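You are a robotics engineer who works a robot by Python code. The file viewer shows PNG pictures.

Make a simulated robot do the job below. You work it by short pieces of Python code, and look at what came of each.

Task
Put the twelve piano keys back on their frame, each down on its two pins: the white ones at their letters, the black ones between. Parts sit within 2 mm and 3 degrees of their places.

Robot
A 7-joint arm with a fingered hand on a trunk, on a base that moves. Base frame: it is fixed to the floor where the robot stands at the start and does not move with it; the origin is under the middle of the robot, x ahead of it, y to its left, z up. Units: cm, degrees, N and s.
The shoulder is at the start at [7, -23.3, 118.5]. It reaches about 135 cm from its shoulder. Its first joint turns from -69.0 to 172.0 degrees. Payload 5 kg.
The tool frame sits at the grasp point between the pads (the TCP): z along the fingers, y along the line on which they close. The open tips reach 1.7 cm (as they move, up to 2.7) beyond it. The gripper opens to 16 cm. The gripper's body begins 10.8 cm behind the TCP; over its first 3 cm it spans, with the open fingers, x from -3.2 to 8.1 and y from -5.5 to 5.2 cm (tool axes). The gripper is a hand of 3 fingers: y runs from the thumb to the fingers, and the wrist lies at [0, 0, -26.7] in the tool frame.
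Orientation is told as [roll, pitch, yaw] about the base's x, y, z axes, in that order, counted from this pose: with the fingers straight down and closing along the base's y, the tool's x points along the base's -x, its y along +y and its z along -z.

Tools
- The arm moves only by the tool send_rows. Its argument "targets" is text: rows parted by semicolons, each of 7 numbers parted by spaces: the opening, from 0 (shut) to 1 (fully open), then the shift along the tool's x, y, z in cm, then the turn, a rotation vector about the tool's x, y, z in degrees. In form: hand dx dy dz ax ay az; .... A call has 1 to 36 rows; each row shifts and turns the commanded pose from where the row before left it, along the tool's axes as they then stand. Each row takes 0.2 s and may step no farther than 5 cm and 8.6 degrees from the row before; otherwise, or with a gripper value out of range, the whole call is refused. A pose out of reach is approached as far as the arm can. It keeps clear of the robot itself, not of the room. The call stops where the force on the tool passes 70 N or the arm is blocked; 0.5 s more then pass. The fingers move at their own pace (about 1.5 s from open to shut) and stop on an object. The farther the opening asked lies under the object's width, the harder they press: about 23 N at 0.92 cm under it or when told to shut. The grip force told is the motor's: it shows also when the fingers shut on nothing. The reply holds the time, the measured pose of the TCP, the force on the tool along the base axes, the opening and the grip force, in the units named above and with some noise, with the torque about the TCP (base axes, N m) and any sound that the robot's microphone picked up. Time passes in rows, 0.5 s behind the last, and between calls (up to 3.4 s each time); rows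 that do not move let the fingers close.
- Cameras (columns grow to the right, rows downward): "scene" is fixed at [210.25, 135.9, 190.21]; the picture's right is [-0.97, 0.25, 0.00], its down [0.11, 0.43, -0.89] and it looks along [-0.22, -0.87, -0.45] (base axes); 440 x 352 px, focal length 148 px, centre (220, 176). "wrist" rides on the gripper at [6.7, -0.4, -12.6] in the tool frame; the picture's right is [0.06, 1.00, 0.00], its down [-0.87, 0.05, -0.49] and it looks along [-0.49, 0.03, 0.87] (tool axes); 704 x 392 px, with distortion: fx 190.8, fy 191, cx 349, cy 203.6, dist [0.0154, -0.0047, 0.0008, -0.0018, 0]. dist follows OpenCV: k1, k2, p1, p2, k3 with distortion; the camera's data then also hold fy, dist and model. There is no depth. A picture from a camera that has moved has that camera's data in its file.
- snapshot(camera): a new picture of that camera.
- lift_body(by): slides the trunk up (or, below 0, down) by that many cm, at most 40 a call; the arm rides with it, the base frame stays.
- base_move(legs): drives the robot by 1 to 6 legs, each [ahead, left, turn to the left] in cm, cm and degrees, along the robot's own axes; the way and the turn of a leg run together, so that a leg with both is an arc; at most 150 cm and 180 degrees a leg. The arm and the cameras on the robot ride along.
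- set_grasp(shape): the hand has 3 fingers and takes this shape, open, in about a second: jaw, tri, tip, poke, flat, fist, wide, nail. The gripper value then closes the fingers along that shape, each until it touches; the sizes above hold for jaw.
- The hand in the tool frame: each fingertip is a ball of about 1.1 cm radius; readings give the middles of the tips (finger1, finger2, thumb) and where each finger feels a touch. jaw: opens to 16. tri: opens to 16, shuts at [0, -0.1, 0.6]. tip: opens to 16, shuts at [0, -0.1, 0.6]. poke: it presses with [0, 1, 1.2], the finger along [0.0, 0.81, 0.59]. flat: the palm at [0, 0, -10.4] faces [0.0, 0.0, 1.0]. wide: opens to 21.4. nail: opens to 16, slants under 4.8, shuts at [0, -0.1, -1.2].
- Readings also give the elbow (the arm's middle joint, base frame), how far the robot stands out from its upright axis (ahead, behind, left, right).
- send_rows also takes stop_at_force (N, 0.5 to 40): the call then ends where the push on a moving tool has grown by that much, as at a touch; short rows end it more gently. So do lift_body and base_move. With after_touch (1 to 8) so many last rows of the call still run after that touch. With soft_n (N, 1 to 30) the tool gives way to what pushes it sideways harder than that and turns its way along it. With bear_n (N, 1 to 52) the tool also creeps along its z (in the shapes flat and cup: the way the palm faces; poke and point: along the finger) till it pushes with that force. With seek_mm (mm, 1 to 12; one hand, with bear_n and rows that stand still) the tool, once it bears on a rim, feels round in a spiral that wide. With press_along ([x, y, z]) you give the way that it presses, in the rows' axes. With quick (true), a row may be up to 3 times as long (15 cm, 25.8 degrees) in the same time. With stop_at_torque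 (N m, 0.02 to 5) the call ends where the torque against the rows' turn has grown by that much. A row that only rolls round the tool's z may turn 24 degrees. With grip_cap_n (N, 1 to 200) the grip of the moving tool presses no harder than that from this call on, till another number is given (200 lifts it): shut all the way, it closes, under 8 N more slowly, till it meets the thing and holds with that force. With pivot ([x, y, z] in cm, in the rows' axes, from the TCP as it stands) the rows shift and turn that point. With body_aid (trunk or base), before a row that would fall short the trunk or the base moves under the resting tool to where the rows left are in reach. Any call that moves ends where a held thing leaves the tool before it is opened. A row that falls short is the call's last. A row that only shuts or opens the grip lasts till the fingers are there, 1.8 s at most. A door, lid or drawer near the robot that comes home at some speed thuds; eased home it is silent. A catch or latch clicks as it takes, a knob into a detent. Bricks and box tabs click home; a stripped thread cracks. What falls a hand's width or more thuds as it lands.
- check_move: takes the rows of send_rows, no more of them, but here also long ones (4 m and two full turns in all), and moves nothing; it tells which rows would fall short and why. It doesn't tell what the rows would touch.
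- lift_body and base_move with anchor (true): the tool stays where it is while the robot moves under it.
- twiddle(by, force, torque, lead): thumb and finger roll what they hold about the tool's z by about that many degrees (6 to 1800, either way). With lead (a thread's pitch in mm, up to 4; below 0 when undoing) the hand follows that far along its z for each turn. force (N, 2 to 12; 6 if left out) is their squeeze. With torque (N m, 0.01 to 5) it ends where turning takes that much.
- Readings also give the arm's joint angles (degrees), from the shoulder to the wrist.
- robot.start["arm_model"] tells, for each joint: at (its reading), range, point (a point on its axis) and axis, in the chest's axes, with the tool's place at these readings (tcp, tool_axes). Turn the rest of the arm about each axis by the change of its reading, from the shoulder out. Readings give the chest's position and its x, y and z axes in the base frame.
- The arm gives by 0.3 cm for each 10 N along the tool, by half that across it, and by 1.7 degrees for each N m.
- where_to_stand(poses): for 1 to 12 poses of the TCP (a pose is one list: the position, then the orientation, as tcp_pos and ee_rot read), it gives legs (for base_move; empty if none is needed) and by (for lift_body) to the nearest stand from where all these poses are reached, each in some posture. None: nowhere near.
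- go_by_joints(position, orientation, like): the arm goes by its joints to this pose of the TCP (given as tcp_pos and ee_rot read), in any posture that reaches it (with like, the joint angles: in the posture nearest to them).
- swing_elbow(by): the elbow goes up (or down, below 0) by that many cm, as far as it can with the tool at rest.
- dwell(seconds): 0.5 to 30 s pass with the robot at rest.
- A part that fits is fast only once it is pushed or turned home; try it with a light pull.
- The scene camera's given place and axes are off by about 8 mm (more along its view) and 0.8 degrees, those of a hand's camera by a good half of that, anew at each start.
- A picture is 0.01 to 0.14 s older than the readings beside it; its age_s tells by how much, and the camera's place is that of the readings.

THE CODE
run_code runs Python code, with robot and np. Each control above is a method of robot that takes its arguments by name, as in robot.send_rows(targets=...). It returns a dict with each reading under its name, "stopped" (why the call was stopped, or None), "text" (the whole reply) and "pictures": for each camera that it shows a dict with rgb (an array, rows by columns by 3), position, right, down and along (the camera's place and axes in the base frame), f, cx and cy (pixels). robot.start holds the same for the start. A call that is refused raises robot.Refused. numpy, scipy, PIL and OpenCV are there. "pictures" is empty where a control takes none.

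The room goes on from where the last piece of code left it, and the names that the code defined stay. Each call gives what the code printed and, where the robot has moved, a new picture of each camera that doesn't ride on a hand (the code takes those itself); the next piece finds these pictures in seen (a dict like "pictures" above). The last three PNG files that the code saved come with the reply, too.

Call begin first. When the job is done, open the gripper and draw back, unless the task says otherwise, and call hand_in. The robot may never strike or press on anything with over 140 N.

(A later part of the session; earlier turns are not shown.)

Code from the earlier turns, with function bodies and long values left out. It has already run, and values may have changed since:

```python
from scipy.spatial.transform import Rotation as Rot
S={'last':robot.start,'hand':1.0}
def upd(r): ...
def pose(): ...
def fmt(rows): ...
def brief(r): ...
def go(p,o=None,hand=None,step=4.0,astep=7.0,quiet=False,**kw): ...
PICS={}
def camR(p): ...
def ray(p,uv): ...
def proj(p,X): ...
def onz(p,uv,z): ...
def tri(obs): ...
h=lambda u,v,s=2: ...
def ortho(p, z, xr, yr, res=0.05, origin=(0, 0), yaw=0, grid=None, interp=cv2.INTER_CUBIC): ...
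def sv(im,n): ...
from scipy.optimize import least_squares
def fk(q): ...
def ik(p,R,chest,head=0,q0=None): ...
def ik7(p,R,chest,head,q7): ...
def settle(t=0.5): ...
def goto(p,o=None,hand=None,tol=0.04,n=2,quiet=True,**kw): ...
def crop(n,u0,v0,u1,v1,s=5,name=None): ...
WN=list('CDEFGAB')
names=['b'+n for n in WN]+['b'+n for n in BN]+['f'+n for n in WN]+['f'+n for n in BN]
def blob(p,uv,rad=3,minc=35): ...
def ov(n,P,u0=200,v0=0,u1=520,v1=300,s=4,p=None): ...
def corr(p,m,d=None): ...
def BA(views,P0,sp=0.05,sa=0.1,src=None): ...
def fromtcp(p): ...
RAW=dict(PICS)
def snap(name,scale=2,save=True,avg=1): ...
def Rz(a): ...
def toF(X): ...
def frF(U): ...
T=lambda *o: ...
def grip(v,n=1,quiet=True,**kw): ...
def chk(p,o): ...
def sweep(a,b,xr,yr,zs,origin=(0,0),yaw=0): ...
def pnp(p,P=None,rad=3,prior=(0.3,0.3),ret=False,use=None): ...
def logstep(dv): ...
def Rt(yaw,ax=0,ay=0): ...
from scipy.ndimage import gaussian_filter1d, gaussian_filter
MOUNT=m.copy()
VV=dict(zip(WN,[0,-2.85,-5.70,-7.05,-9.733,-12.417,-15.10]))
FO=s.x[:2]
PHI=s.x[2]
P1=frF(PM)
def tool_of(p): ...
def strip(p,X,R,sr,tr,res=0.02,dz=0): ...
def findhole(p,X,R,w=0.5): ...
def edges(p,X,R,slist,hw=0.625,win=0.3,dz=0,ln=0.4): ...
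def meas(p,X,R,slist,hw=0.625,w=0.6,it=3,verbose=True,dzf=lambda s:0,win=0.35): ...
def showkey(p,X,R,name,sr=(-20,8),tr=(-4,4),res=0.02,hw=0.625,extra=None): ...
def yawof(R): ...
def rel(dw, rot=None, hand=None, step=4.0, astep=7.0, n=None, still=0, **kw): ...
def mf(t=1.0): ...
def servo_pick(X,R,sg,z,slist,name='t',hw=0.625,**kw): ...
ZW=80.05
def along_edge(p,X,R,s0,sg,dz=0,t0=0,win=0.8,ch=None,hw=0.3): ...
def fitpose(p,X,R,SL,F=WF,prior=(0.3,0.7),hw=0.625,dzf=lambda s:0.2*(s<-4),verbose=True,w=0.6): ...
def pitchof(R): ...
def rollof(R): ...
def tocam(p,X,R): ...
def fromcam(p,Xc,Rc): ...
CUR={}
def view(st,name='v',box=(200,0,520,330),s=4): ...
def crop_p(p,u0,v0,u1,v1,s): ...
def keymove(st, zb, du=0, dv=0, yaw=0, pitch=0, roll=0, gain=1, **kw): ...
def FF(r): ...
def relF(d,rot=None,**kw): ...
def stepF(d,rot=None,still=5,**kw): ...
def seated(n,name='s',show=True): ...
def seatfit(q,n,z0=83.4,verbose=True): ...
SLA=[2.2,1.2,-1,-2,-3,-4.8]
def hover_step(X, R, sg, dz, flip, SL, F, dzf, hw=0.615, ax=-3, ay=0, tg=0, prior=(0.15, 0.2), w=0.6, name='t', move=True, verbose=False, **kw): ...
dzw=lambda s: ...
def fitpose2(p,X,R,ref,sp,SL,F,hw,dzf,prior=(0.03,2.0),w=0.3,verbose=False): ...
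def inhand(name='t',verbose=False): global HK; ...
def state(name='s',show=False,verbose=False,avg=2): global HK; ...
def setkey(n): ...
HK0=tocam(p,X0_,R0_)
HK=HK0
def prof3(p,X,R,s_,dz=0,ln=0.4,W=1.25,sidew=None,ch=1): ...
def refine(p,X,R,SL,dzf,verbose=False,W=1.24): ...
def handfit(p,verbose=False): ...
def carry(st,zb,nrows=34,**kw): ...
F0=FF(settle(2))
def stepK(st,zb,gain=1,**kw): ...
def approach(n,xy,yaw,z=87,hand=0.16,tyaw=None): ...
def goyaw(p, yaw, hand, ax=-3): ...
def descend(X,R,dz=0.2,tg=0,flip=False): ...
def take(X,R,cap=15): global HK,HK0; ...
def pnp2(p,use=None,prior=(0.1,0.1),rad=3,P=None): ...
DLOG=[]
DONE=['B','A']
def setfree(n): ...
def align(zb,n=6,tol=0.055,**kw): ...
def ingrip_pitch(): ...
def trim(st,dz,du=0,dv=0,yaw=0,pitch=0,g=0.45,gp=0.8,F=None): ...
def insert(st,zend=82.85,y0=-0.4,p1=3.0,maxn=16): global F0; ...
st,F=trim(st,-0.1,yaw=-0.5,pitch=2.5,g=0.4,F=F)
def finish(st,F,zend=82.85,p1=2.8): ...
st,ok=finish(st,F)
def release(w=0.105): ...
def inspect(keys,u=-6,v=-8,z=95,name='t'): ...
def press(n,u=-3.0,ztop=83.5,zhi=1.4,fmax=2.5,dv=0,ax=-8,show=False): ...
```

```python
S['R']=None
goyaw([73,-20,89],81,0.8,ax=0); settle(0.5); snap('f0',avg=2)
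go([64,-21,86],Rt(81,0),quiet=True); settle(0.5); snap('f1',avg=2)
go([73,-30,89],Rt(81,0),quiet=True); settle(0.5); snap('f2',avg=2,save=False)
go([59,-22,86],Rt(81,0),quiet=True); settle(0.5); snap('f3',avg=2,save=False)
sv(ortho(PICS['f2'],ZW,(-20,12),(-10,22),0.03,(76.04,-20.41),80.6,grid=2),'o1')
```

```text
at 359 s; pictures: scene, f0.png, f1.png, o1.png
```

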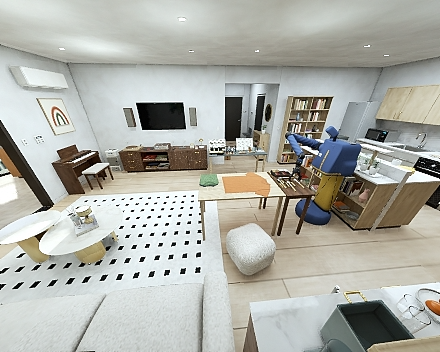

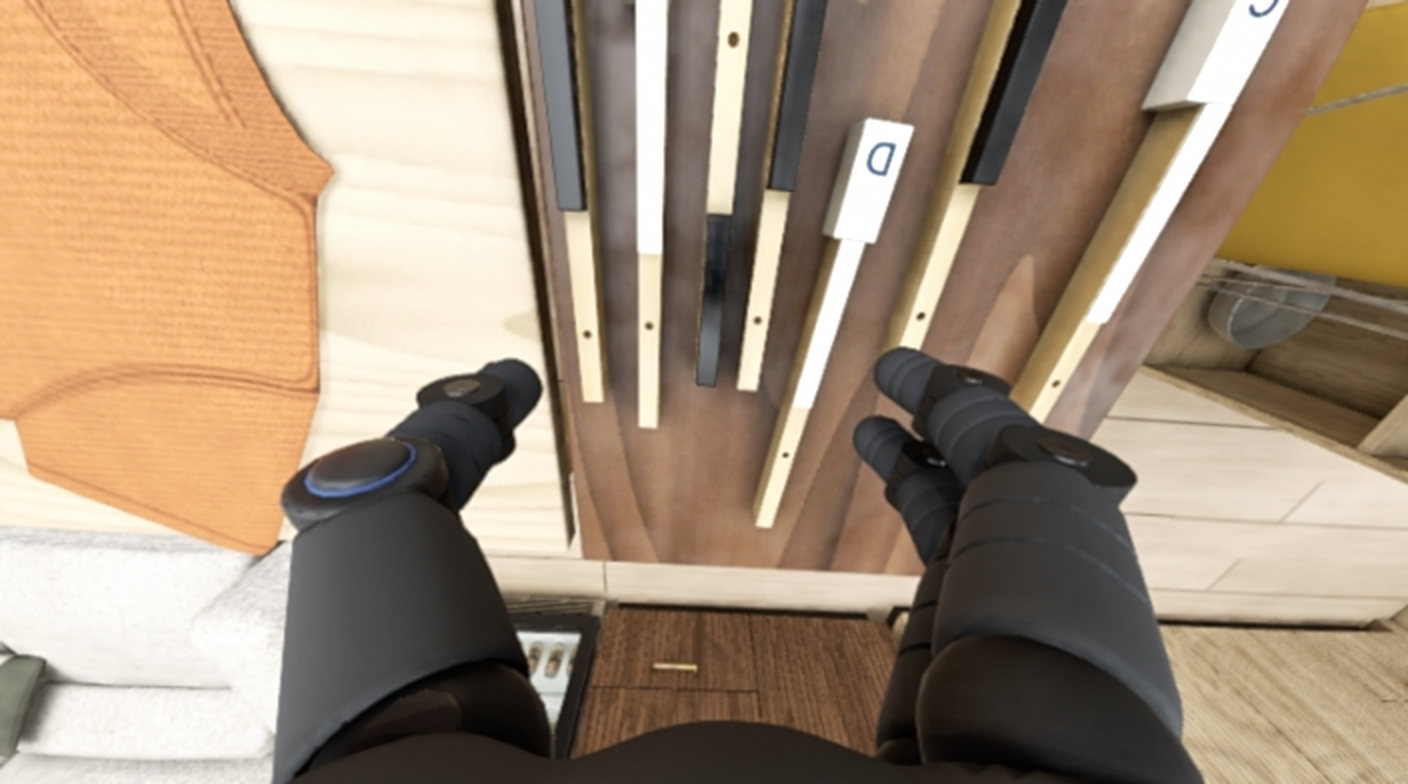

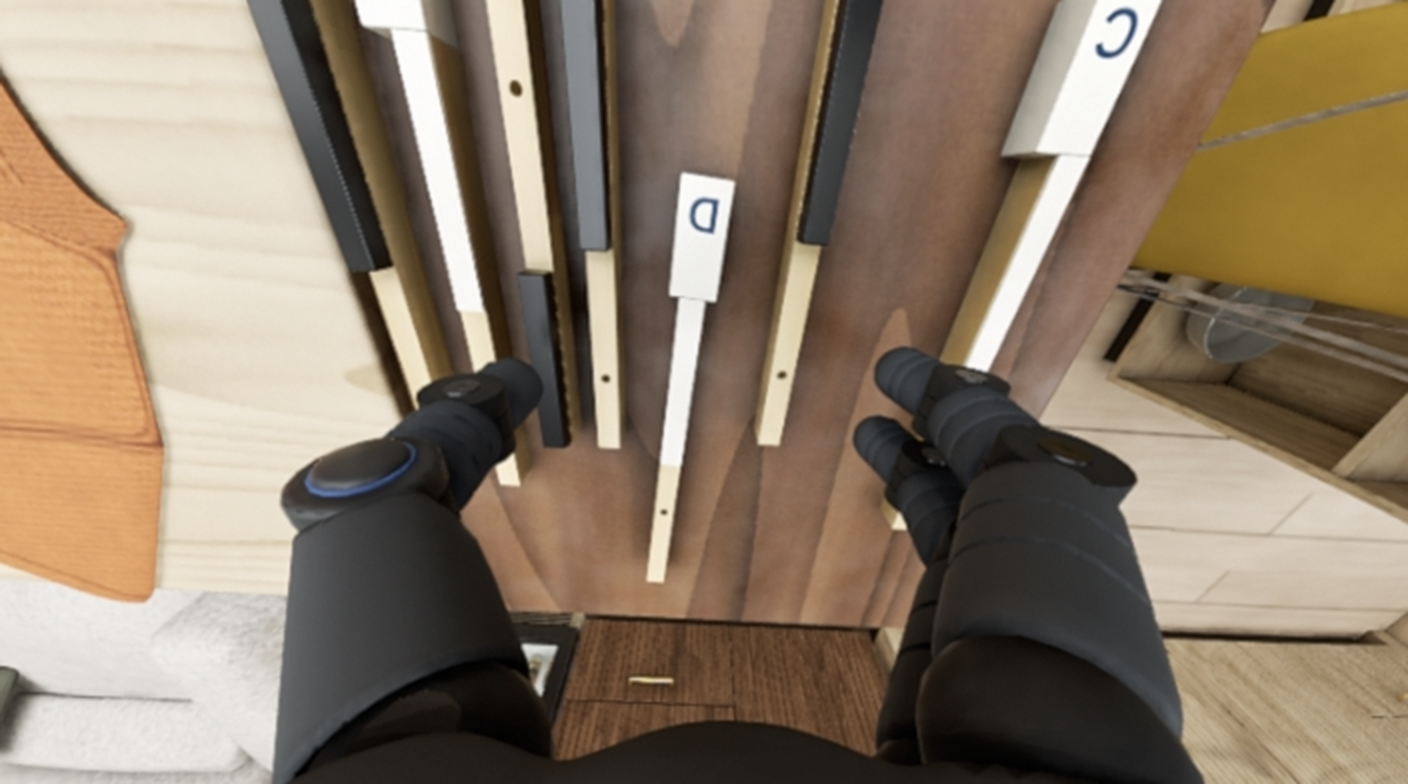

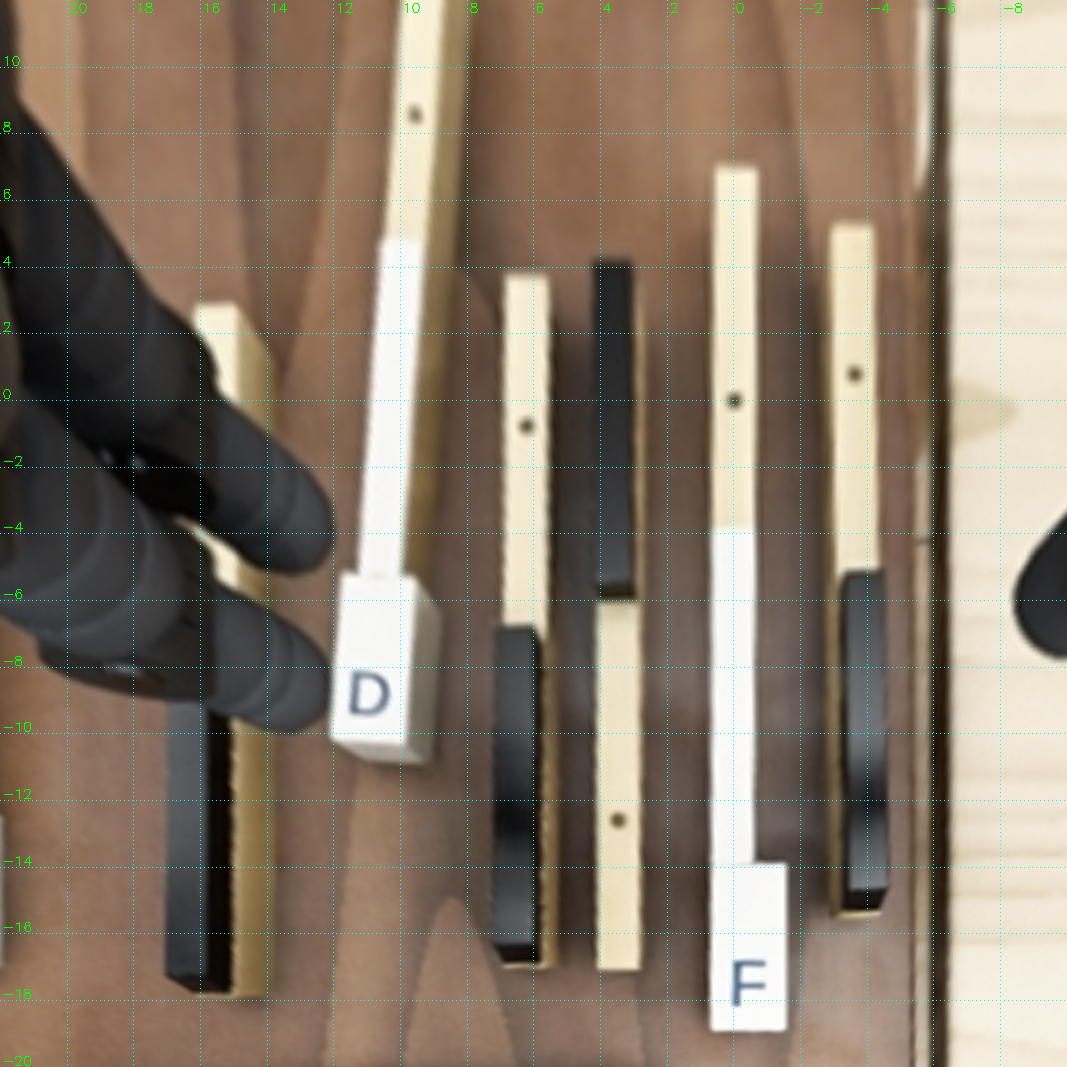

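```python
setkey('F'); XF,RF=meas(PICS['f0'],np.r_[76.04,-20.41,ZW],Rz(80.6),SLA,0.62,dzf=dzw); print(XF,yawof(RF))
S['R']=None
tp=XF+3.6*RF[:,0]-2.2*RF[:,1]
go([tp[0],tp[1],86],Rt(yawof(RF),6),hand=0.16,quiet=True); settle(0.5)
go([tp[0],tp[1],ZW+2.08+0.7],Rt(yawof(RF),6),quiet=True); r=settle(1); f0=np.array(r['mean force']); brief(r)
p=snap('t',save=False); X,R=meas(p,XF,RF,[0.9,-1,-2,-3,-5],0.62,dzf=dzw,verbose=False); t,Rc=tool_of(p); S['R']=Rc; e=(t-X)@R; print(e)
r=rel(R@[0,-2.2-e[1],0],still=2)
for i in range(10):
    r=rel([0,0,-0.12],still=3); F=np.array(r['mean force'])-f0; print(F,r.get('touch'))
    if F[2]>1.5: break
snap('t');
```

```text
hole dia 0.41 contrast 161, line off 0.003, widths [1.22 1.23 1.25 1.22 1.24 1.3 ] res [ 0.   -0.    0.01 -0.01 -0.    0.  ]
[ 75.92 -20.37  80.05] 80.2415099631959
t 363.8 pos [78.73, -17.56, 82.94] rot [-5.9, 0.2, 80.3] F [0.0, 0.4, 0.2] M [0.01, -0.02, 0.02] w 2.47 g 0.1 stop None
[ 3.17 -2.29  2.9 ]
[ 0.02  0.   -0.21] None
[0.27 0.37 0.18] None
[ 0.26  0.35 -0.03] None
[ 0.13 -0.03  0.09] None
[0.11 0.25 0.69] [None, [-1.71, 2.14, 1.86], None]
[0.07 0.83 2.37] [[1.54, 2.14, 1.94], [-1.58, 2.14, 1.95], None]
at 370 s; pictures: scene, t.png
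```

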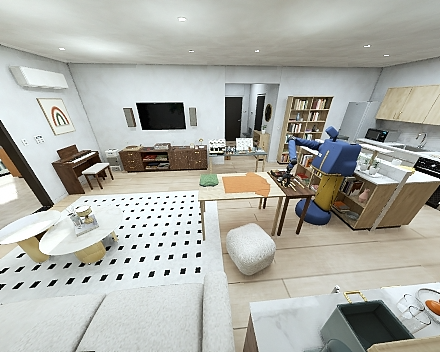

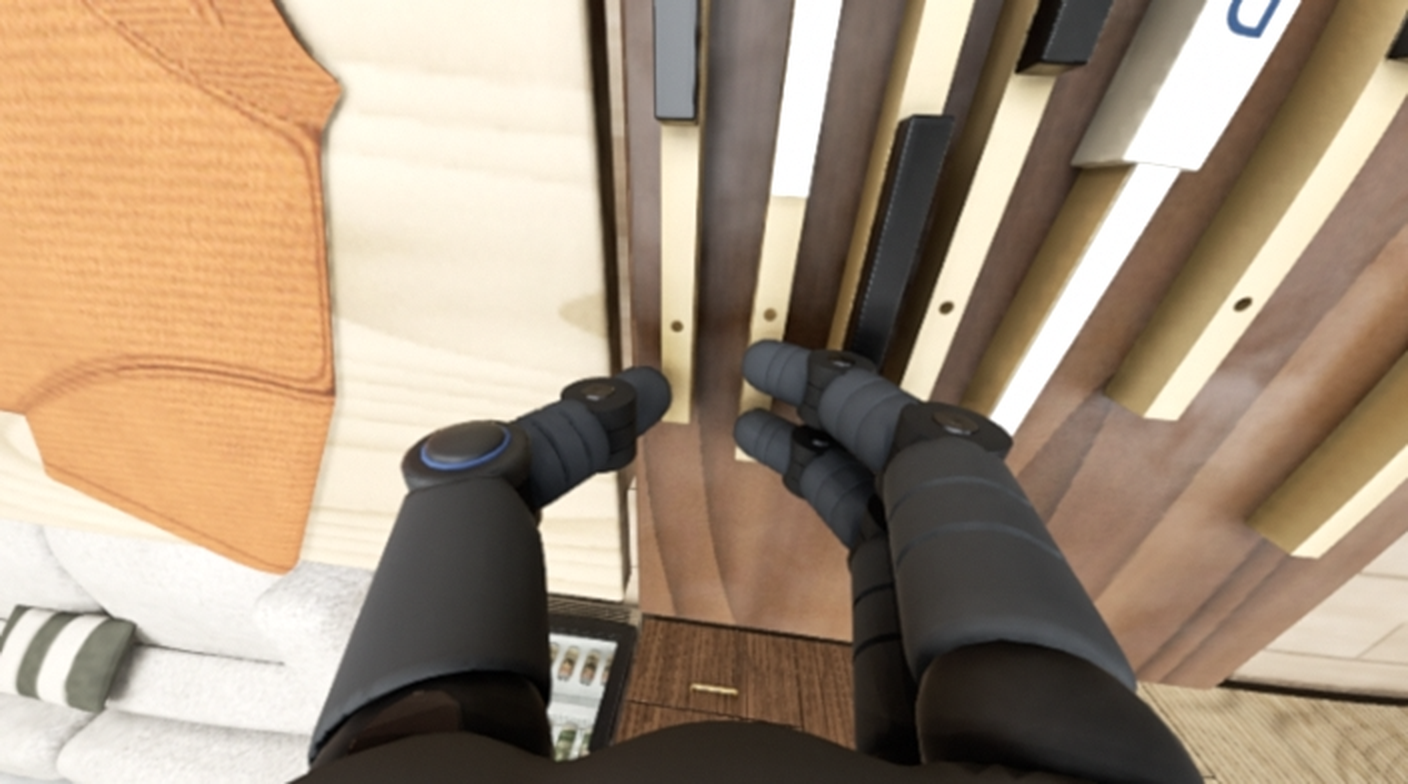

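```python
r=upd(robot.send_rows(targets=fmt([[0.16,-0.2,0,0,0,0,0]]*10),bear_n=3)); brief(r); print(r.get('touch'))
p=snap('t'); X,R=meas(p,XF+2*RF[:,0],RF,[0.9,-1,-2,-3,-5],0.62,dzf=dzw,w=1.0); print((X-XF)@RF,yawof(R))
```

```text
t 372.7 pos [79.03, -15.57, 82.11] rot [-5.8, 0.1, 80.3] F [0.2, -1.0, 3.9] M [0.0, 0.05, 0.01] w 2.44 g 0.0 stop None
[[1.49, 2.11, 1.87], [-1.48, 2.13, 1.83], None]
hole dia 0.39 contrast 15, line off 0.201, widths [1.29 1.31 1.03 1.33 1.41] res [ 0.   -0.01 -0.36  0.01 -0.01]
[2.34 1.03 0.  ] 79.80261256775873
at 373 s; pictures: scene, t.png
```

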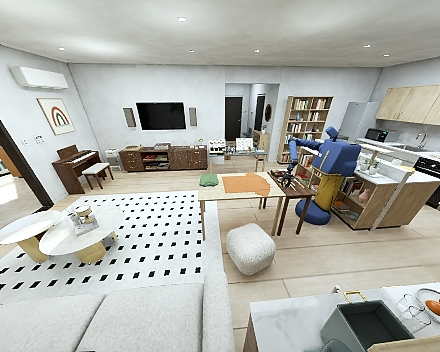

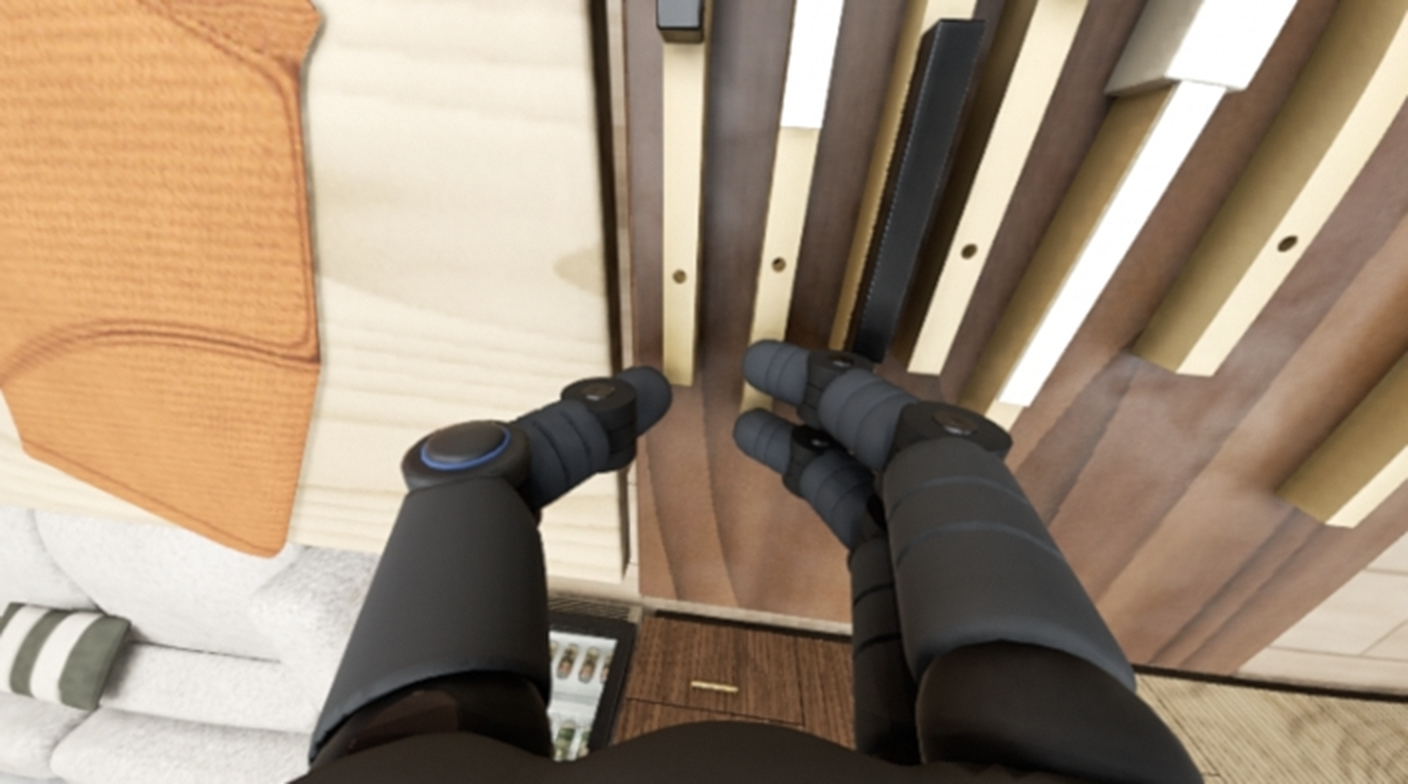

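```python
r=rel([0,0,3],step=1); S['R']=None
tp=XF+9*RF[:,0]
go([tp[0],tp[1],85],Rt(yawof(RF),-3),hand=0.305,quiet=True); settle(0.5)
go([tp[0],tp[1],82.5],Rt(yawof(RF),-3),quiet=True); settle(0.5)
p=snap('t',save=False); X,R=meas(p,XF,RF,[2,1,-1,-2,3,4],0.62,dzf=dzw); t,Rc=tool_of(p); S['R']=Rc; e=(t-X)@R; print(e,(X-XF)@RF)
r=rel(R@([9,0,0.1]-e),step=0.5,still=3,stop_at_force=4); brief(r); print(r['fingertips'])
r=rel(R@[-2.0,0,0],step=0.4,still=3,stop_at_force=4); brief(r)
p=snap('t'); X,R=meas(p,XF,RF,[2,1,-1,-2,3],0.62,dzf=dzw); t,Rc=tool_of(p); S['R']=Rc; e=(t-X)@R; print(e)
```

```text
hole dia 0.42 contrast 198, line off 0.006, widths [1.24 1.23 1.22 1.23 1.25 1.28] res [ 0.01  0.01 -0.   -0.    0.   -0.01]
[ 8.7  -0.17  2.44] [0.25 0.02 0.  ]
t 379.6 pos [77.16, -11.34, 80.09] rot [2.7, -0.3, 80.3] F [-0.1, 0.0, -0.2] M [-0.02, -0.01, 0.02] w 4.82 g 0.0 stop None
[[1.52, 3.51, 0.7], [-1.58, 3.44, 0.73], [0.0, -3.77, 0.52]]
t 381.6 pos [76.76, -13.27, 80.04] rot [2.7, -0.3, 80.3] F [0.4, -0.1, 0.8] M [-0.05, 0.0, 0.0] w 4.76 g 0.2 stop None
hole dia 0.41 contrast 223, line off 0.012, widths [1.24 1.23 1.24 1.23 1.25] res [-0.  0. -0.  0.  0.]
[ 6.93  0.32 -0.05]
at 382 s; pictures: scene, t.png
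```

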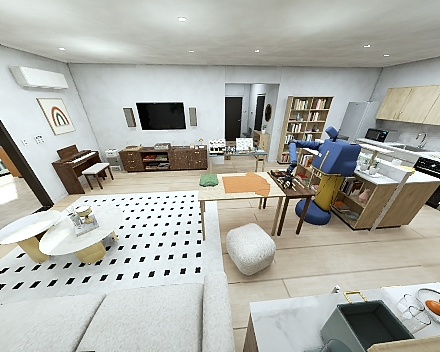

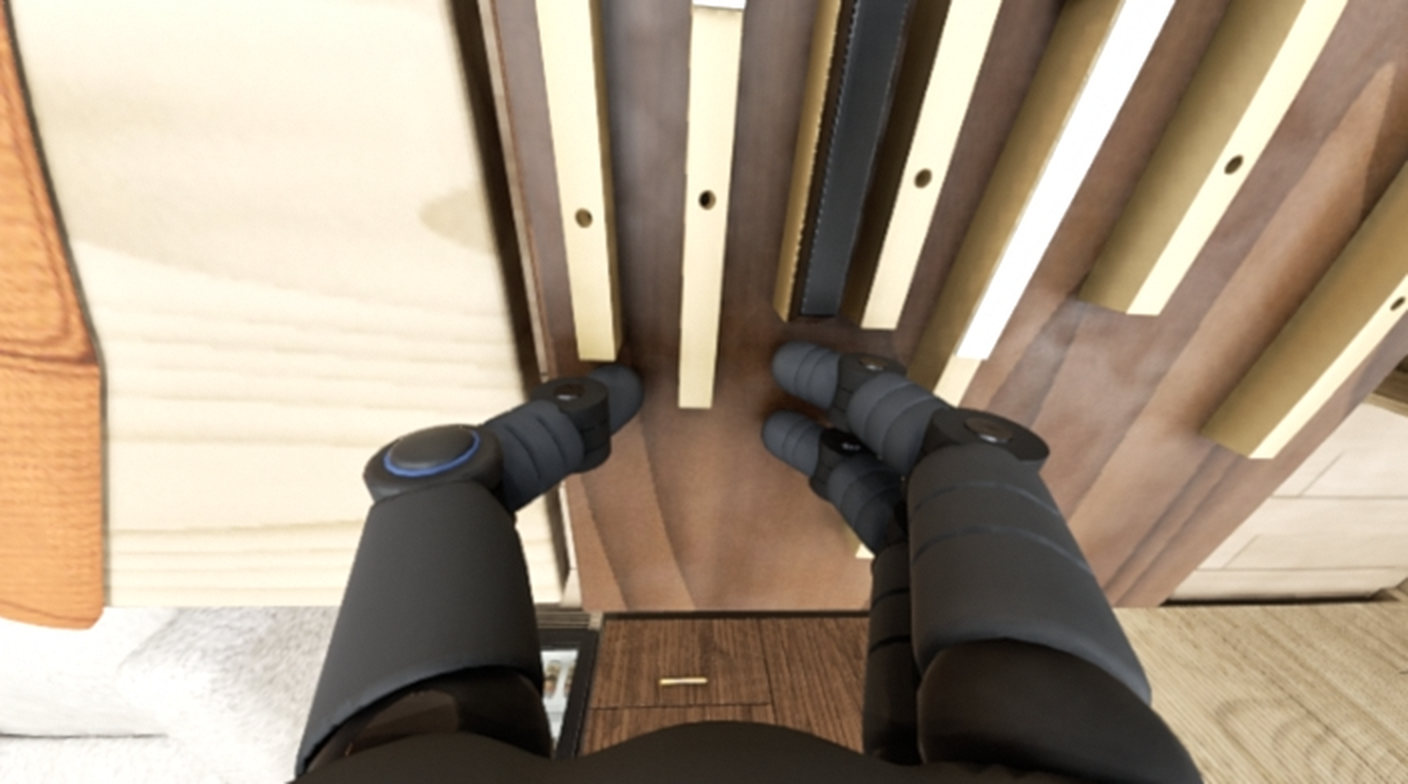

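```python
r=rel(R@[0,-0.3,0.12],still=3)
r=rel(R@[-2.5,0,0],step=0.25,still=3,stop_at_force=5); brief(r); print(r.get('touch'))
r=rel(R@[0.9,0,0],step=0.4,still=3)
p=snap('t'); X,R=meas(p,XF,RF,[2,1,-1,-2,-3],0.62,dzf=dzw); t,Rc=tool_of(p); S['R']=Rc; e=(t-X)@R; print(e)
```

```text
t 385.5 pos [76.47, -15.83, 80.31] rot [2.8, -0.3, 80.3] F [-0.5, 0.1, -0.7] M [-0.04, 0.01, 0.0] w 4.84 g 0.0 stop None
None
hole dia 0.43 contrast 154, line off 0.002, widths [1.24 1.23 1.23 1.21 1.21] res [-0.  0. -0.  0. -0.]
[5.32 0.03 0.03]
at 387 s; pictures: scene, t.png
```

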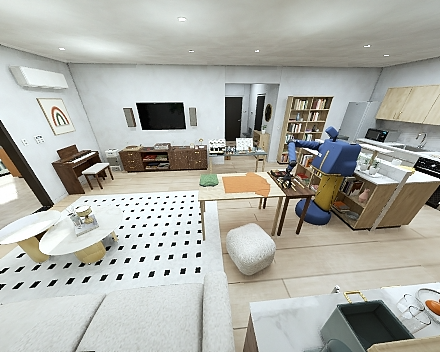

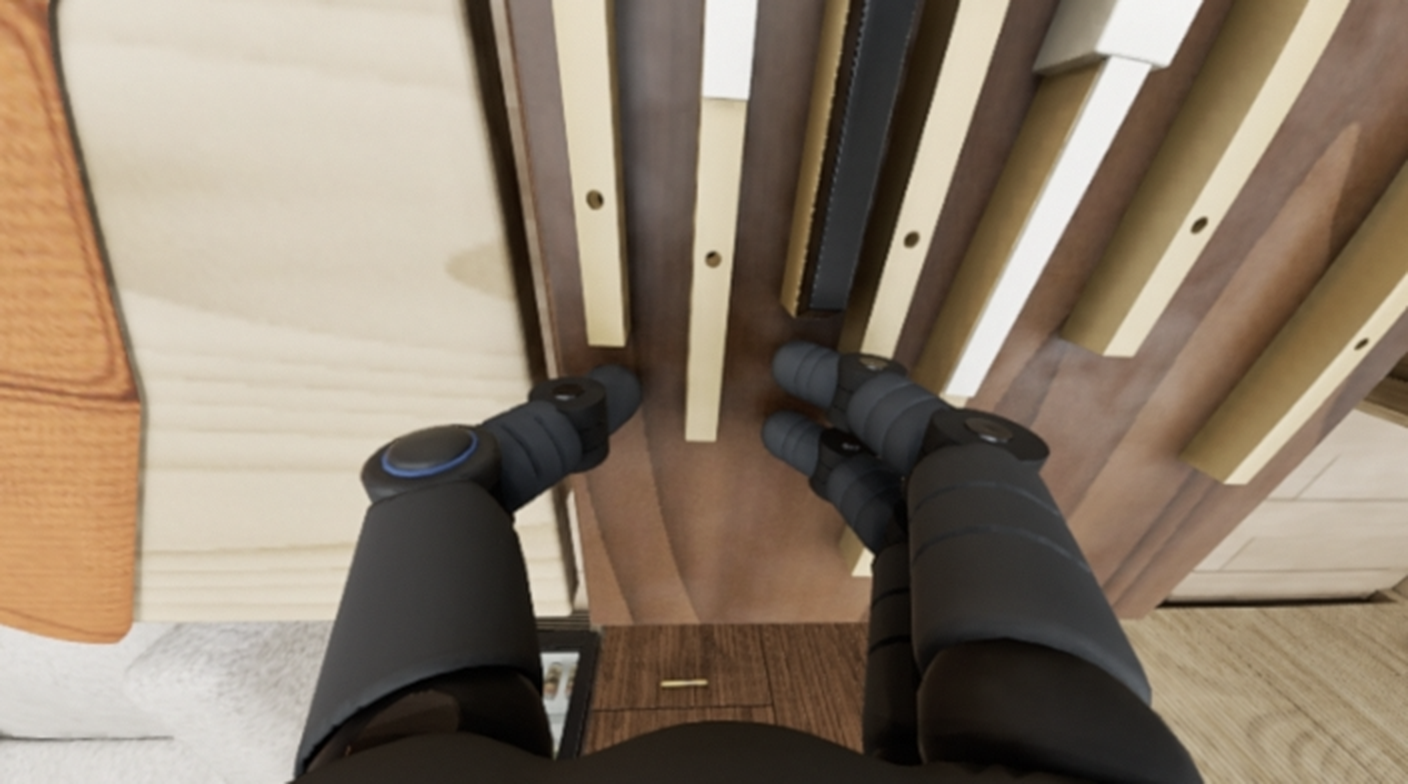

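```python
setkey('F'); setfree('F')
grip(0.16,2)
k=(False,CUR['SL'],CUR['F'],CUR['dzf'],CUR['hw'])
X,R=hover_step(X,R,5.25,0.17,*k,w=0.4)
X,R=hover_step(X,R,5.25,0.17,*k,w=0.4,move=False)
st=take(X,R,cap=20)
def smooth(dw,nrows):
    u=np.linspace(0,1,nrows+1); w=np.diff(0.5*(1-np.cos(np.pi*u))); d_=S['R'].T@np.array(dw,float)
    return upd(robot.send_rows(targets=fmt([[S['hand'],*(d_*a),0,0,0] for a in w]+[[S['hand'],0,0,0,0,0,0]]*2)))
r=smooth([0,0,7.5],12); st=inhand()
assert abs(pitchof(st['R']))<3
carry(st,86.8); settle(0.5); st=state()
r=keymove(st,85.2,yaw=-0.8,pitch=1,step=0.3)
st=align(84.5,yaw=-0.8,pitch=1); view(st)
```

```text
key [ 76.01 -20.06  79.87] yaw 80.32 pitch -0.03 move(key axes) [-0.05 -0.01 -0.04] turn [-0.2  0.3  0.1]
key [ 76.02 -20.18  80.1 ] yaw 80.46 pitch -0.00 move(key axes) [ 0.06  0.01 -0.04] turn [0.11 0.04 0.13]
t 391.3 hole in tool [5.2  0.09 0.15] yaw 180.64 pitch -0.71 w 0.91 [[1.51, 0.61, 0.47], [-1.45, 0.7, 0.48], [-0.04, -0.58, 0.49]]
refine [0.02 0.02 0.02 0.01 0.02 0.01 0.01 0.01] a 0.019 dyaw 0.12 droll -0.03 [0.48 0.53 0.35 0.34 0.4  0.44 0.27 0.26]
t 393.0 hole in tool [5.21 0.1  0.26] yaw 180.37 pitch 0.41 w 0.91 [[1.47, 0.68, 0.54], [-1.51, 0.63, 0.49], [0.03, -0.59, 0.5]]
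t 393.0 pos [76.88, -15.19, 81.64] rot [3.0, 0.1, 80.3] F [0.6, 0.0, 0.8] M [0.05, -0.02, -0.04] w 0.91 g 20.0 stop None
t 395.9 hole in tool [5.2  0.1  0.22] yaw 180.33 pitch -0.01 w 0.91 [[1.48, 0.6, 0.44], [-1.5, 0.55, 0.41], [0.04, -0.53, 0.52]]
t 404.1 pos [67.58, -57.48, 89.2] rot [3.1, 0.4, -9.7] F [0.5, -0.5, -0.7] M [0.01, -0.05, -0.02] w 0.89 g 19.8 stop None
hole [-0.09 -0.4  86.99] front [-0.45 87.06] yaw 0.25 pitch -0.34 roll -0.25 | pins 6 0.15 | in grip [-0.    0.09 -0.  ] [-0.01  0.3 ]
hole [ 0.07  0.04 85.11] front [ 0.27 84.84] yaw -1.14 pitch 1.32 roll -0.19 | pins 6 0.14 | in grip [-0.    0.09 -0.02] [-0.19  0.34]
hole [-0.04 -0.01 84.56] front [ 0.12 84.37] yaw -0.61 pitch 0.93 roll -0.01 | pins 4 0.09 | in grip [-0.01  0.09 -0.02] [-0.19  0.34]
at 408 s; pictures: scene, v.png
```

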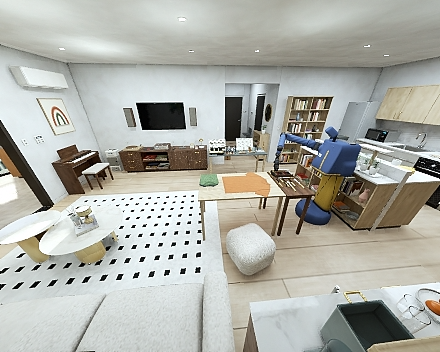

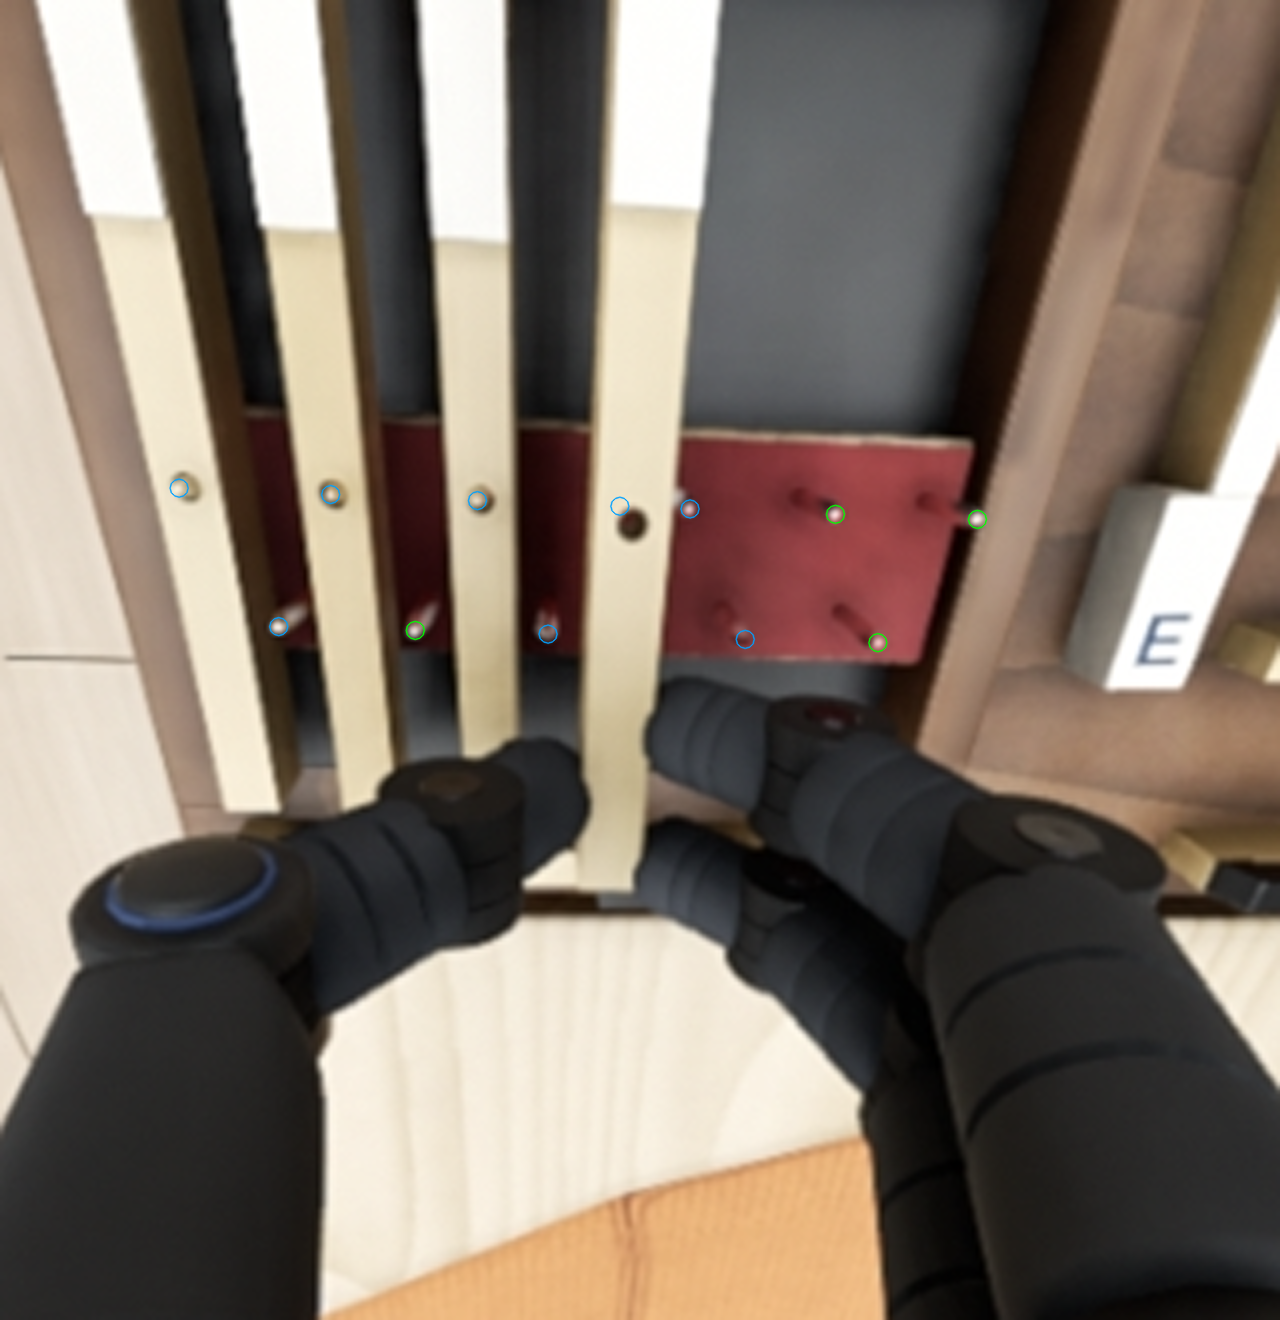

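```python
ZS=83.5
def keymarks(q,skip=()):
    out=[];R=Rz(PHI)
    for n in DONE:
        if n not in WN or n in skip: continue
        X=frF([0,VV[n],ZS])
        if abs((q['position']-X)@R[:,1])>9: continue
        for s_ in CUR.get('MS',(-5.2,-2.5,1.5)):
            dz=dzw(s_); uv=proj(q,X+s_*R[:,0]+dz*R[:,2])[0]
            if not(12<uv[1]<380): continue
            im,ss,ts=strip(q,X,R,(s_-0.3,s_+0.3),(-1.05,1.05),dz=dz); g=im.astype(float)[...,1].mean(0)
            top=np.median(g[np.abs(ts)<0.35]); gr=gaussian_filter1d(g,1.5,order=1); e=[]
            if top<130 or g[np.abs(ts)<0.42].std()>12: continue
            for sg in (1,-1):
                y=np.where(np.abs(ts-sg*0.625)<0.2,sg*gr,-1e9); i=y.argmax(); wv=np.clip(sg*gr-0.6*y[i],0,None)*(np.abs(ts-ts[i])<0.1)
                e.append((wv@ts/max(wv.sum(),1e-9),y[i]))
            if min(e[0][1],e[1][1])<5 or abs(e[0][0]-e[1][0]-1.26)>0.08: continue
            m_=(e[0][0]+e[1][0])/2; out.append((proj(q,X+s_*R[:,0]+m_*R[:,1]+dz*R[:,2])[0],ZS+dz,1,VV[n]+OFF.get(n,0),0.045,n))
        uv=proj(q,X-4*R[:,0])[0]
        if 12<uv[1]<380:
            im,ss,ts=strip(q,X,R,(-4.9,-3.1),(-0.3,0.3),dz=0.2); g=im.astype(float).mean(1)
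            if g[-10:,2].mean()-g[:10,2].mean()>20 and g[:,1].min()>120:
                e=along_edge(q,X,R,-4,1,0.2,ch=2,win=0.4); out.append((proj(q,X+e*R[:,0]+0.2*R[:,2])[0],ZS+0.2,0,-4+OFF.get('u',0),0.045,n))
    return out
OFF={}
def pnp3(p,prior=(0.1,0.1),verbose=False):
    q,ii,e=pnp2(p); d_=q['d']; DLOG.pop() if ii else None
    for it in range(2):
        g=proj(q,P1); ob={i:b for i,b in ((i,blob(p,g[i],rad=2)) for i in CUR['free']) if b is not None and np.linalg.norm(b-g[i])<(1.5 if it==0 else 0.8)}
        ii=list(ob); U=np.array([ob[i] for i in ii]).reshape(-1,2); M=keymarks(q)
        def f(d):
            c=corr(p,np.zeros(6),d); o=[((proj(c,P1[ii])-U)/0.25).ravel()] if ii else []
            if M:
                dr=ray(c,np.array([m[0] for m in M])); z=np.array([m[1] for m in M]); Q=toF(c['position']+dr*((z-c['position'][2])/dr[:,2])[:,None])
                o.append([(Q[j,m[2]]-m[3])/m[4] for j,m in enumerate(M)])
            return np.r_[np.concatenate(o) if o else [],d[:3]/prior[0],d[3:]/prior[1]]
        s=least_squares(f,d_,loss='soft_l1',f_scale=1.5); d_=s.x; q=corr(p,np.zeros(6),d_)
    q['d']=d_; DLOG.append((len(ii),*d_))
    if verbose: print('d',d_,'pins',[names[i] for i in ii],s.fun[:2*len(ii)],[(m[5],m[2],round(float(r_*m[4]),2)) for m,r_ in zip(M,s.fun[2*len(ii):])])
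    return q,ii+[100+j for j in range(len(M))],float(np.sqrt(np.mean(s.fun[:-6]**2))) if len(s.fun)>6 else 9
q,ii,e=pnp3(RAW['s'] if False else corr(RAW['s'],MOUNT),verbose=True); print(PICS['s']['d'])
X,R=handfit(q); print(toF(X-2.05*R[:,2])-[0,VV['F'],0],yawof(R)-PHI,st['b'],st['yaw'])
```

```text
d [-0.02 -0.1  -0.   -0.01  0.01 -0.04] pins ['bC', 'bD', 'bCs', 'bGs'] [ 0.23  0.09  0.2  -0.06 -0.79  0.04 -0.7   1.2 ] [('B', 1, 0.0), ('B', 1, -0.03), ('B', 1, -0.06), ('B', 0, 0.03), ('A', 1, -0.01), ('A', 1, -0.04), ('A', 1, -0.09), ('A', 0, 0.06), ('G', 1, 0.03), ('G', 1, 0.03), ('G', 1, 0.04), ('G', 0, 0.03)]
[-0.01 -0.1   0.02 -0.04  0.01  0.02]
[-0.05  0.01 84.54] -0.6654296023821615 [-0.04 -0.01 84.56] -0.6095219714324589
at 408 s; pictures: none, as the robot has not moved
```

```python
OFF['u']=0.04
def state(name='s',show=False,verbose=False,avg=2):
    global HK
    p=snap(name,save=False,avg=avg); q,ii,e=pnp3(p); PICS[name]=q
    X,R=handfit(q,verbose)
    hk=tocam(q,X,R); slip=R.T@(X-fromcam(q,*HK0)[0]); srot=np.degrees(Rot.from_matrix(HK0[1].T@hk[1]).as_rotvec()); HK=hk
    S['R']=tool_of(q)[1]
    n=CUR['n']; b=toF(X-2.05*R[:,2])-[CUR['u'],VV[n],0]; fr=toF(X-2.05*R[:,2]-CUR['L']*R[:,0])-[CUR['u']-CUR['L'],VV[n],0]
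    st=dict(X=X,R=R,b=b,f=fr,yaw=yawof(R)-PHI,pitch=pitchof(R),roll=rollof(R),tool=tool_of(q)[0],p=q,ii=ii)
    print('hole',b,'front',fr[1:],'y %.2f p %.2f r %.2f'%(st['yaw'],st['pitch'],st['roll']),'| marks',sum(i<100 for i in ii),sum(i>=100 for i in ii),'%.1f'%e,'| grip',slip[1:],srot[1:])
    if show: view(st)
    return st
def insert(st,y0=-0.8,zmid=83.35,pm=2.4,maxn=10):
    global F0
    F0=FF(settle(2)); F=None; ip0=ingrip_pitch()
    for i in range(maxn):
        z=st['b'][2]
        if z<zmid+0.07: return st,F,True
        zn=max(z-0.2,zmid)
        st,F=trim(st,zn-z,yaw=y0,pitch=np.interp(zn,[zmid,83.8],[pm,1.0]),F=F,g=0.35,gp=0.6)
        if F[2]>1.3 or np.abs(F[:2]).max()>3 or ingrip_pitch()<ip0-1.1: print('HALT'); return st,F,False
    return st,F,False
st=state()
st,F,ok=insert(st)
if ok: st,ok=finish(st,F)
view(st); print(ok)
```

```text
hole [-0.04  0.01 84.52] front [ 0.13 84.32] y -0.62 p 1.01 r 0.04 | marks 4 12 0.7 | grip [ 0.09 -0.03] [-0.27  0.34]
F [-0.07  0.04 -0.15]   hole [-0.01  0.04 84.28] front [ 0.17 84.11] y -0.65 p 0.85 r -0.10 | marks 5 12 0.8 | grip [ 0.09 -0.02] [-0.17  0.36]
F [ 0.42  0.1  -0.38]   hole [-0.08  0.04 84.09] front [ 0.17 83.93] y -0.64 p 0.80 r -0.07 | marks 4 12 0.8 | grip [ 0.09 -0.01] [-0.15  0.37]
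F [ 0.    0.28 -0.31]   hole [ 0.06  0.02 83.83] front [ 0.14 83.54] y -0.62 p 1.45 r 0.52 | marks 5 12 0.7 | grip [ 0.09 -0.02] [-0.17  0.36]
F [-0.14 -0.04 -0.28]   hole [-0.02  0.06 83.64] front [ 0.27 83.35] y -1.06 p 1.42 r -0.07 | marks 5 12 0.8 | grip [ 0.09 -0.01] [-0.11  0.38]
F [-0.09 -0.05 -0.05]   hole [-0.01  0.06 83.58] front [ 0.25 83.3 ] y -0.95 p 1.37 r -0.12 | marks 4 12 0.7 | grip [ 0.08 -0.02] [-0.16  0.47]
F [-0.86 -0.06 -0.13]   hole [ 0.04 -0.01 83.3 ] front [ 0.09 82.82] y -0.49 p 2.36 r -0.04 | marks 5 12 1.1 | grip [ 0.08 -0.  ] [-0.04  0.43]
F [ 0.25 -0.12 -0.21]   hole [-0.02  0.04 83.27] front [ 0.15 82.71] y -0.57 p 2.79 r 0.10 | marks 5 12 0.8 | grip [ 0.1  -0.05] [-0.52  0.42]
F [ 0.44 -0.14 -0.4 ]   hole [-0.06  0.04 83.35] front [ 0.06 82.85] y -0.09 p 2.50 r 0.08 | marks 4 12 0.7 | grip [ 0.09 -0.02] [-0.16  0.36]
F [ 1.15 -0.    0.23]   hole [-0.05 -0.03 83.17] front [ 0.01 82.67] y -0.24 p 2.51 r 0.08 | marks 4 12 0.7 | grip [ 0.1  -0.02] [-0.26  0.28]
F [ 0.8   0.3  -0.22]   hole [-0.03 -0.01 82.99] front [ 0.02 82.44] y -0.14 p 2.74 r 0.07 | marks 4 12 0.7 | grip [ 0.1  -0.04] [-0.38  0.28]
F [-0.57  0.29  0.01]   hole [ 0.03 -0.04 82.89] front [ 0.01 82.42] y -0.22 p 2.31 r 0.03 | marks 6 12 0.9 | grip [0.1 0. ] [0.03 0.24]
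True
at 426 s; pictures: scene, v.png
```

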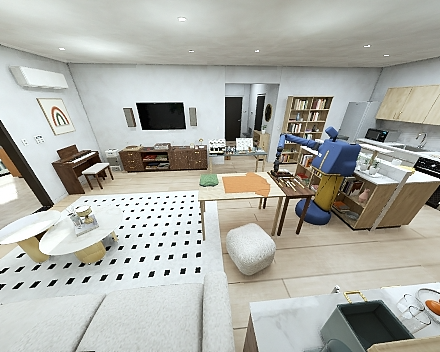

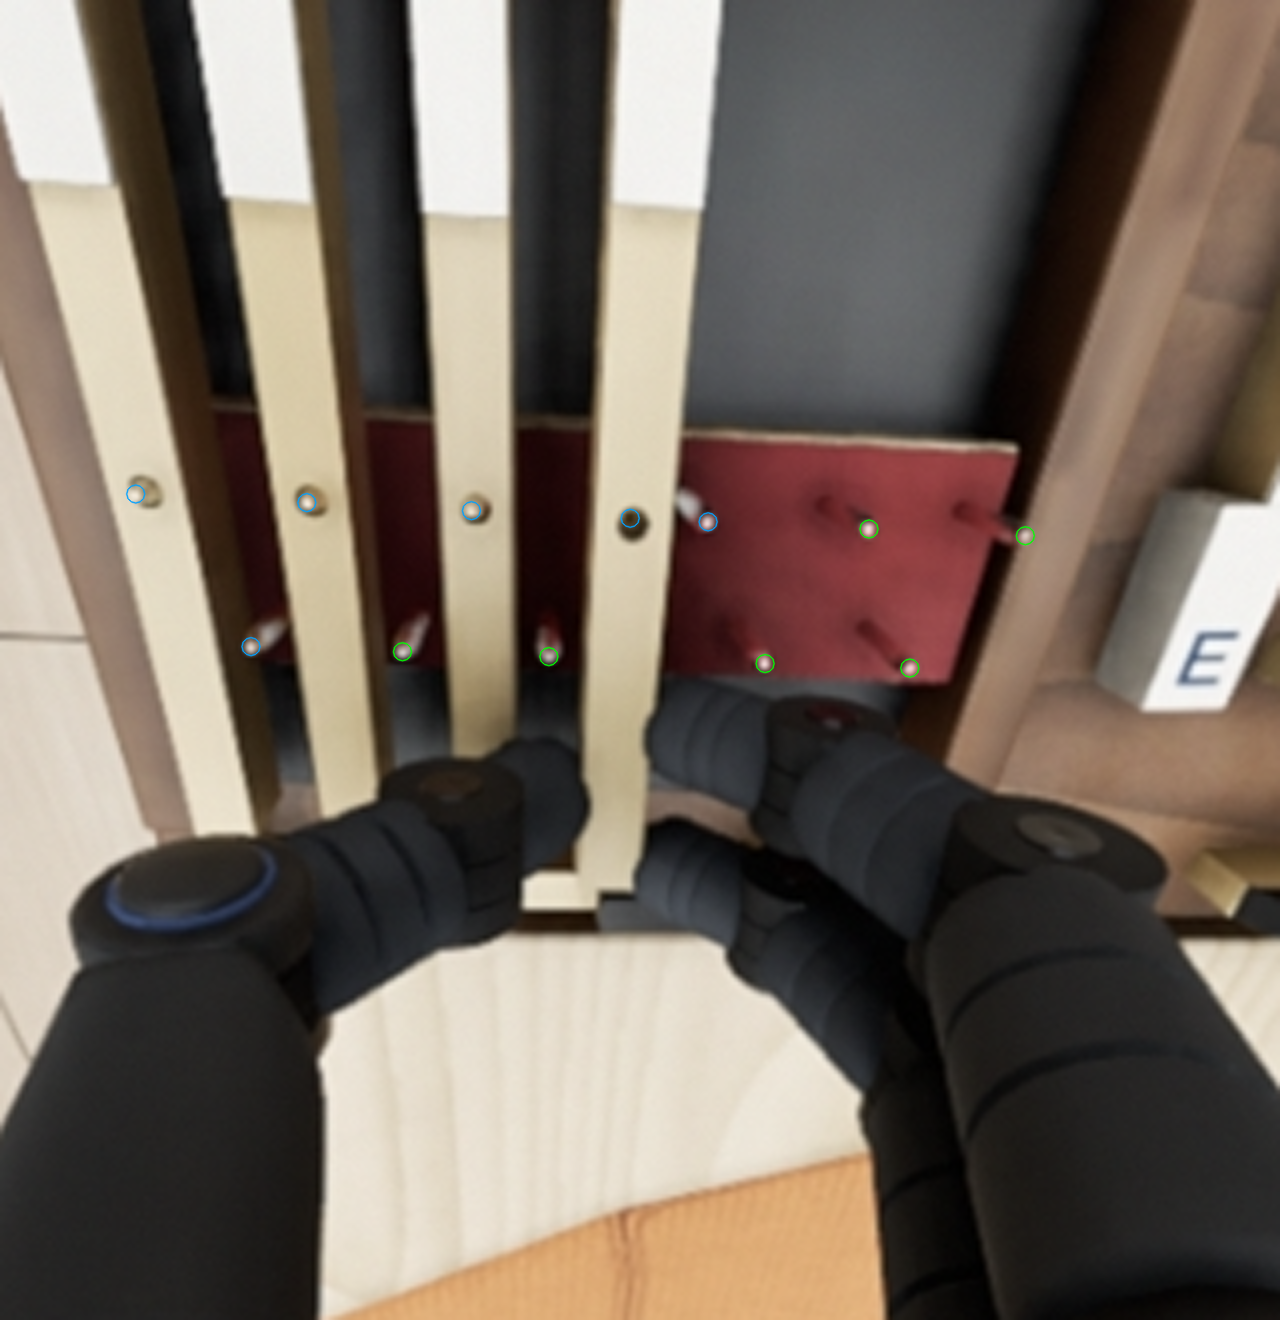

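```python
st,F=trim(st,-0.08,yaw=0,pitch=3.3,g=0.35,gp=0.9)
st,F=trim(st,0.0,yaw=0,pitch=3.3,g=0.35,gp=0.6,F=F)
if st['f'][2]<82.25 and F[2]<1.3:
    release(); press('F'); q=inspect(DONE,v=-9)
```

```text
F [-0.26 -0.33 -0.1 ]   hole [ 0.    0.06 82.76] front [ 0.02 82.08] y 0.20 p 3.39 r 0.05 | marks 5 12 0.7 | grip [0.06 0.02] [0.21 0.6 ]
F [-0.56 -0.62 -0.12]   hole [ 0.    0.06 82.77] front [ 0.01 82.07] y 0.23 p 3.51 r 0.07 | marks 6 12 0.9 | grip [0.06 0.01] [0.11 0.63]
t 430.1 pos [67.65, -57.02, 85.35] rot [3.5, -3.4, -10.0] F [0.5, 1.0, 0.7] M [0.0, -0.01, 0.02] w 1.59 g 0.1 stop None
['touch: [-, -, [0.72, -2.29, 1.62]]']
[(84.65, 0.4), (84.4, 0.3), (84.15, 0.5), (83.9, 0.6), (83.65, 0.1), (83.53, 0.9), (83.41, 2.8)] tool [-3.09 -4.6  85.79] [None, None, [-0.28, -2.77, 1.93]]
pins 12 0.22694729055043097
B top at hole [ 0.04  0.   83.59] pitch 0.14 res [ 0.08 -0.23 -0.14  0.68]
A top at hole [ 0.05 -0.   83.57] pitch 0.17 res [ 0.09 -0.26 -0.16  0.77]
G top at hole [ 0.04 -0.   83.58] pitch 0.30 res [ 0.07 -0.21 -0.13  0.61]
F top at hole [ 0.05  0.   83.61] pitch 0.14 res [ 0.11 -0.29 -0.18  0.88]
at 444 s; pictures: scene, o1.png
```

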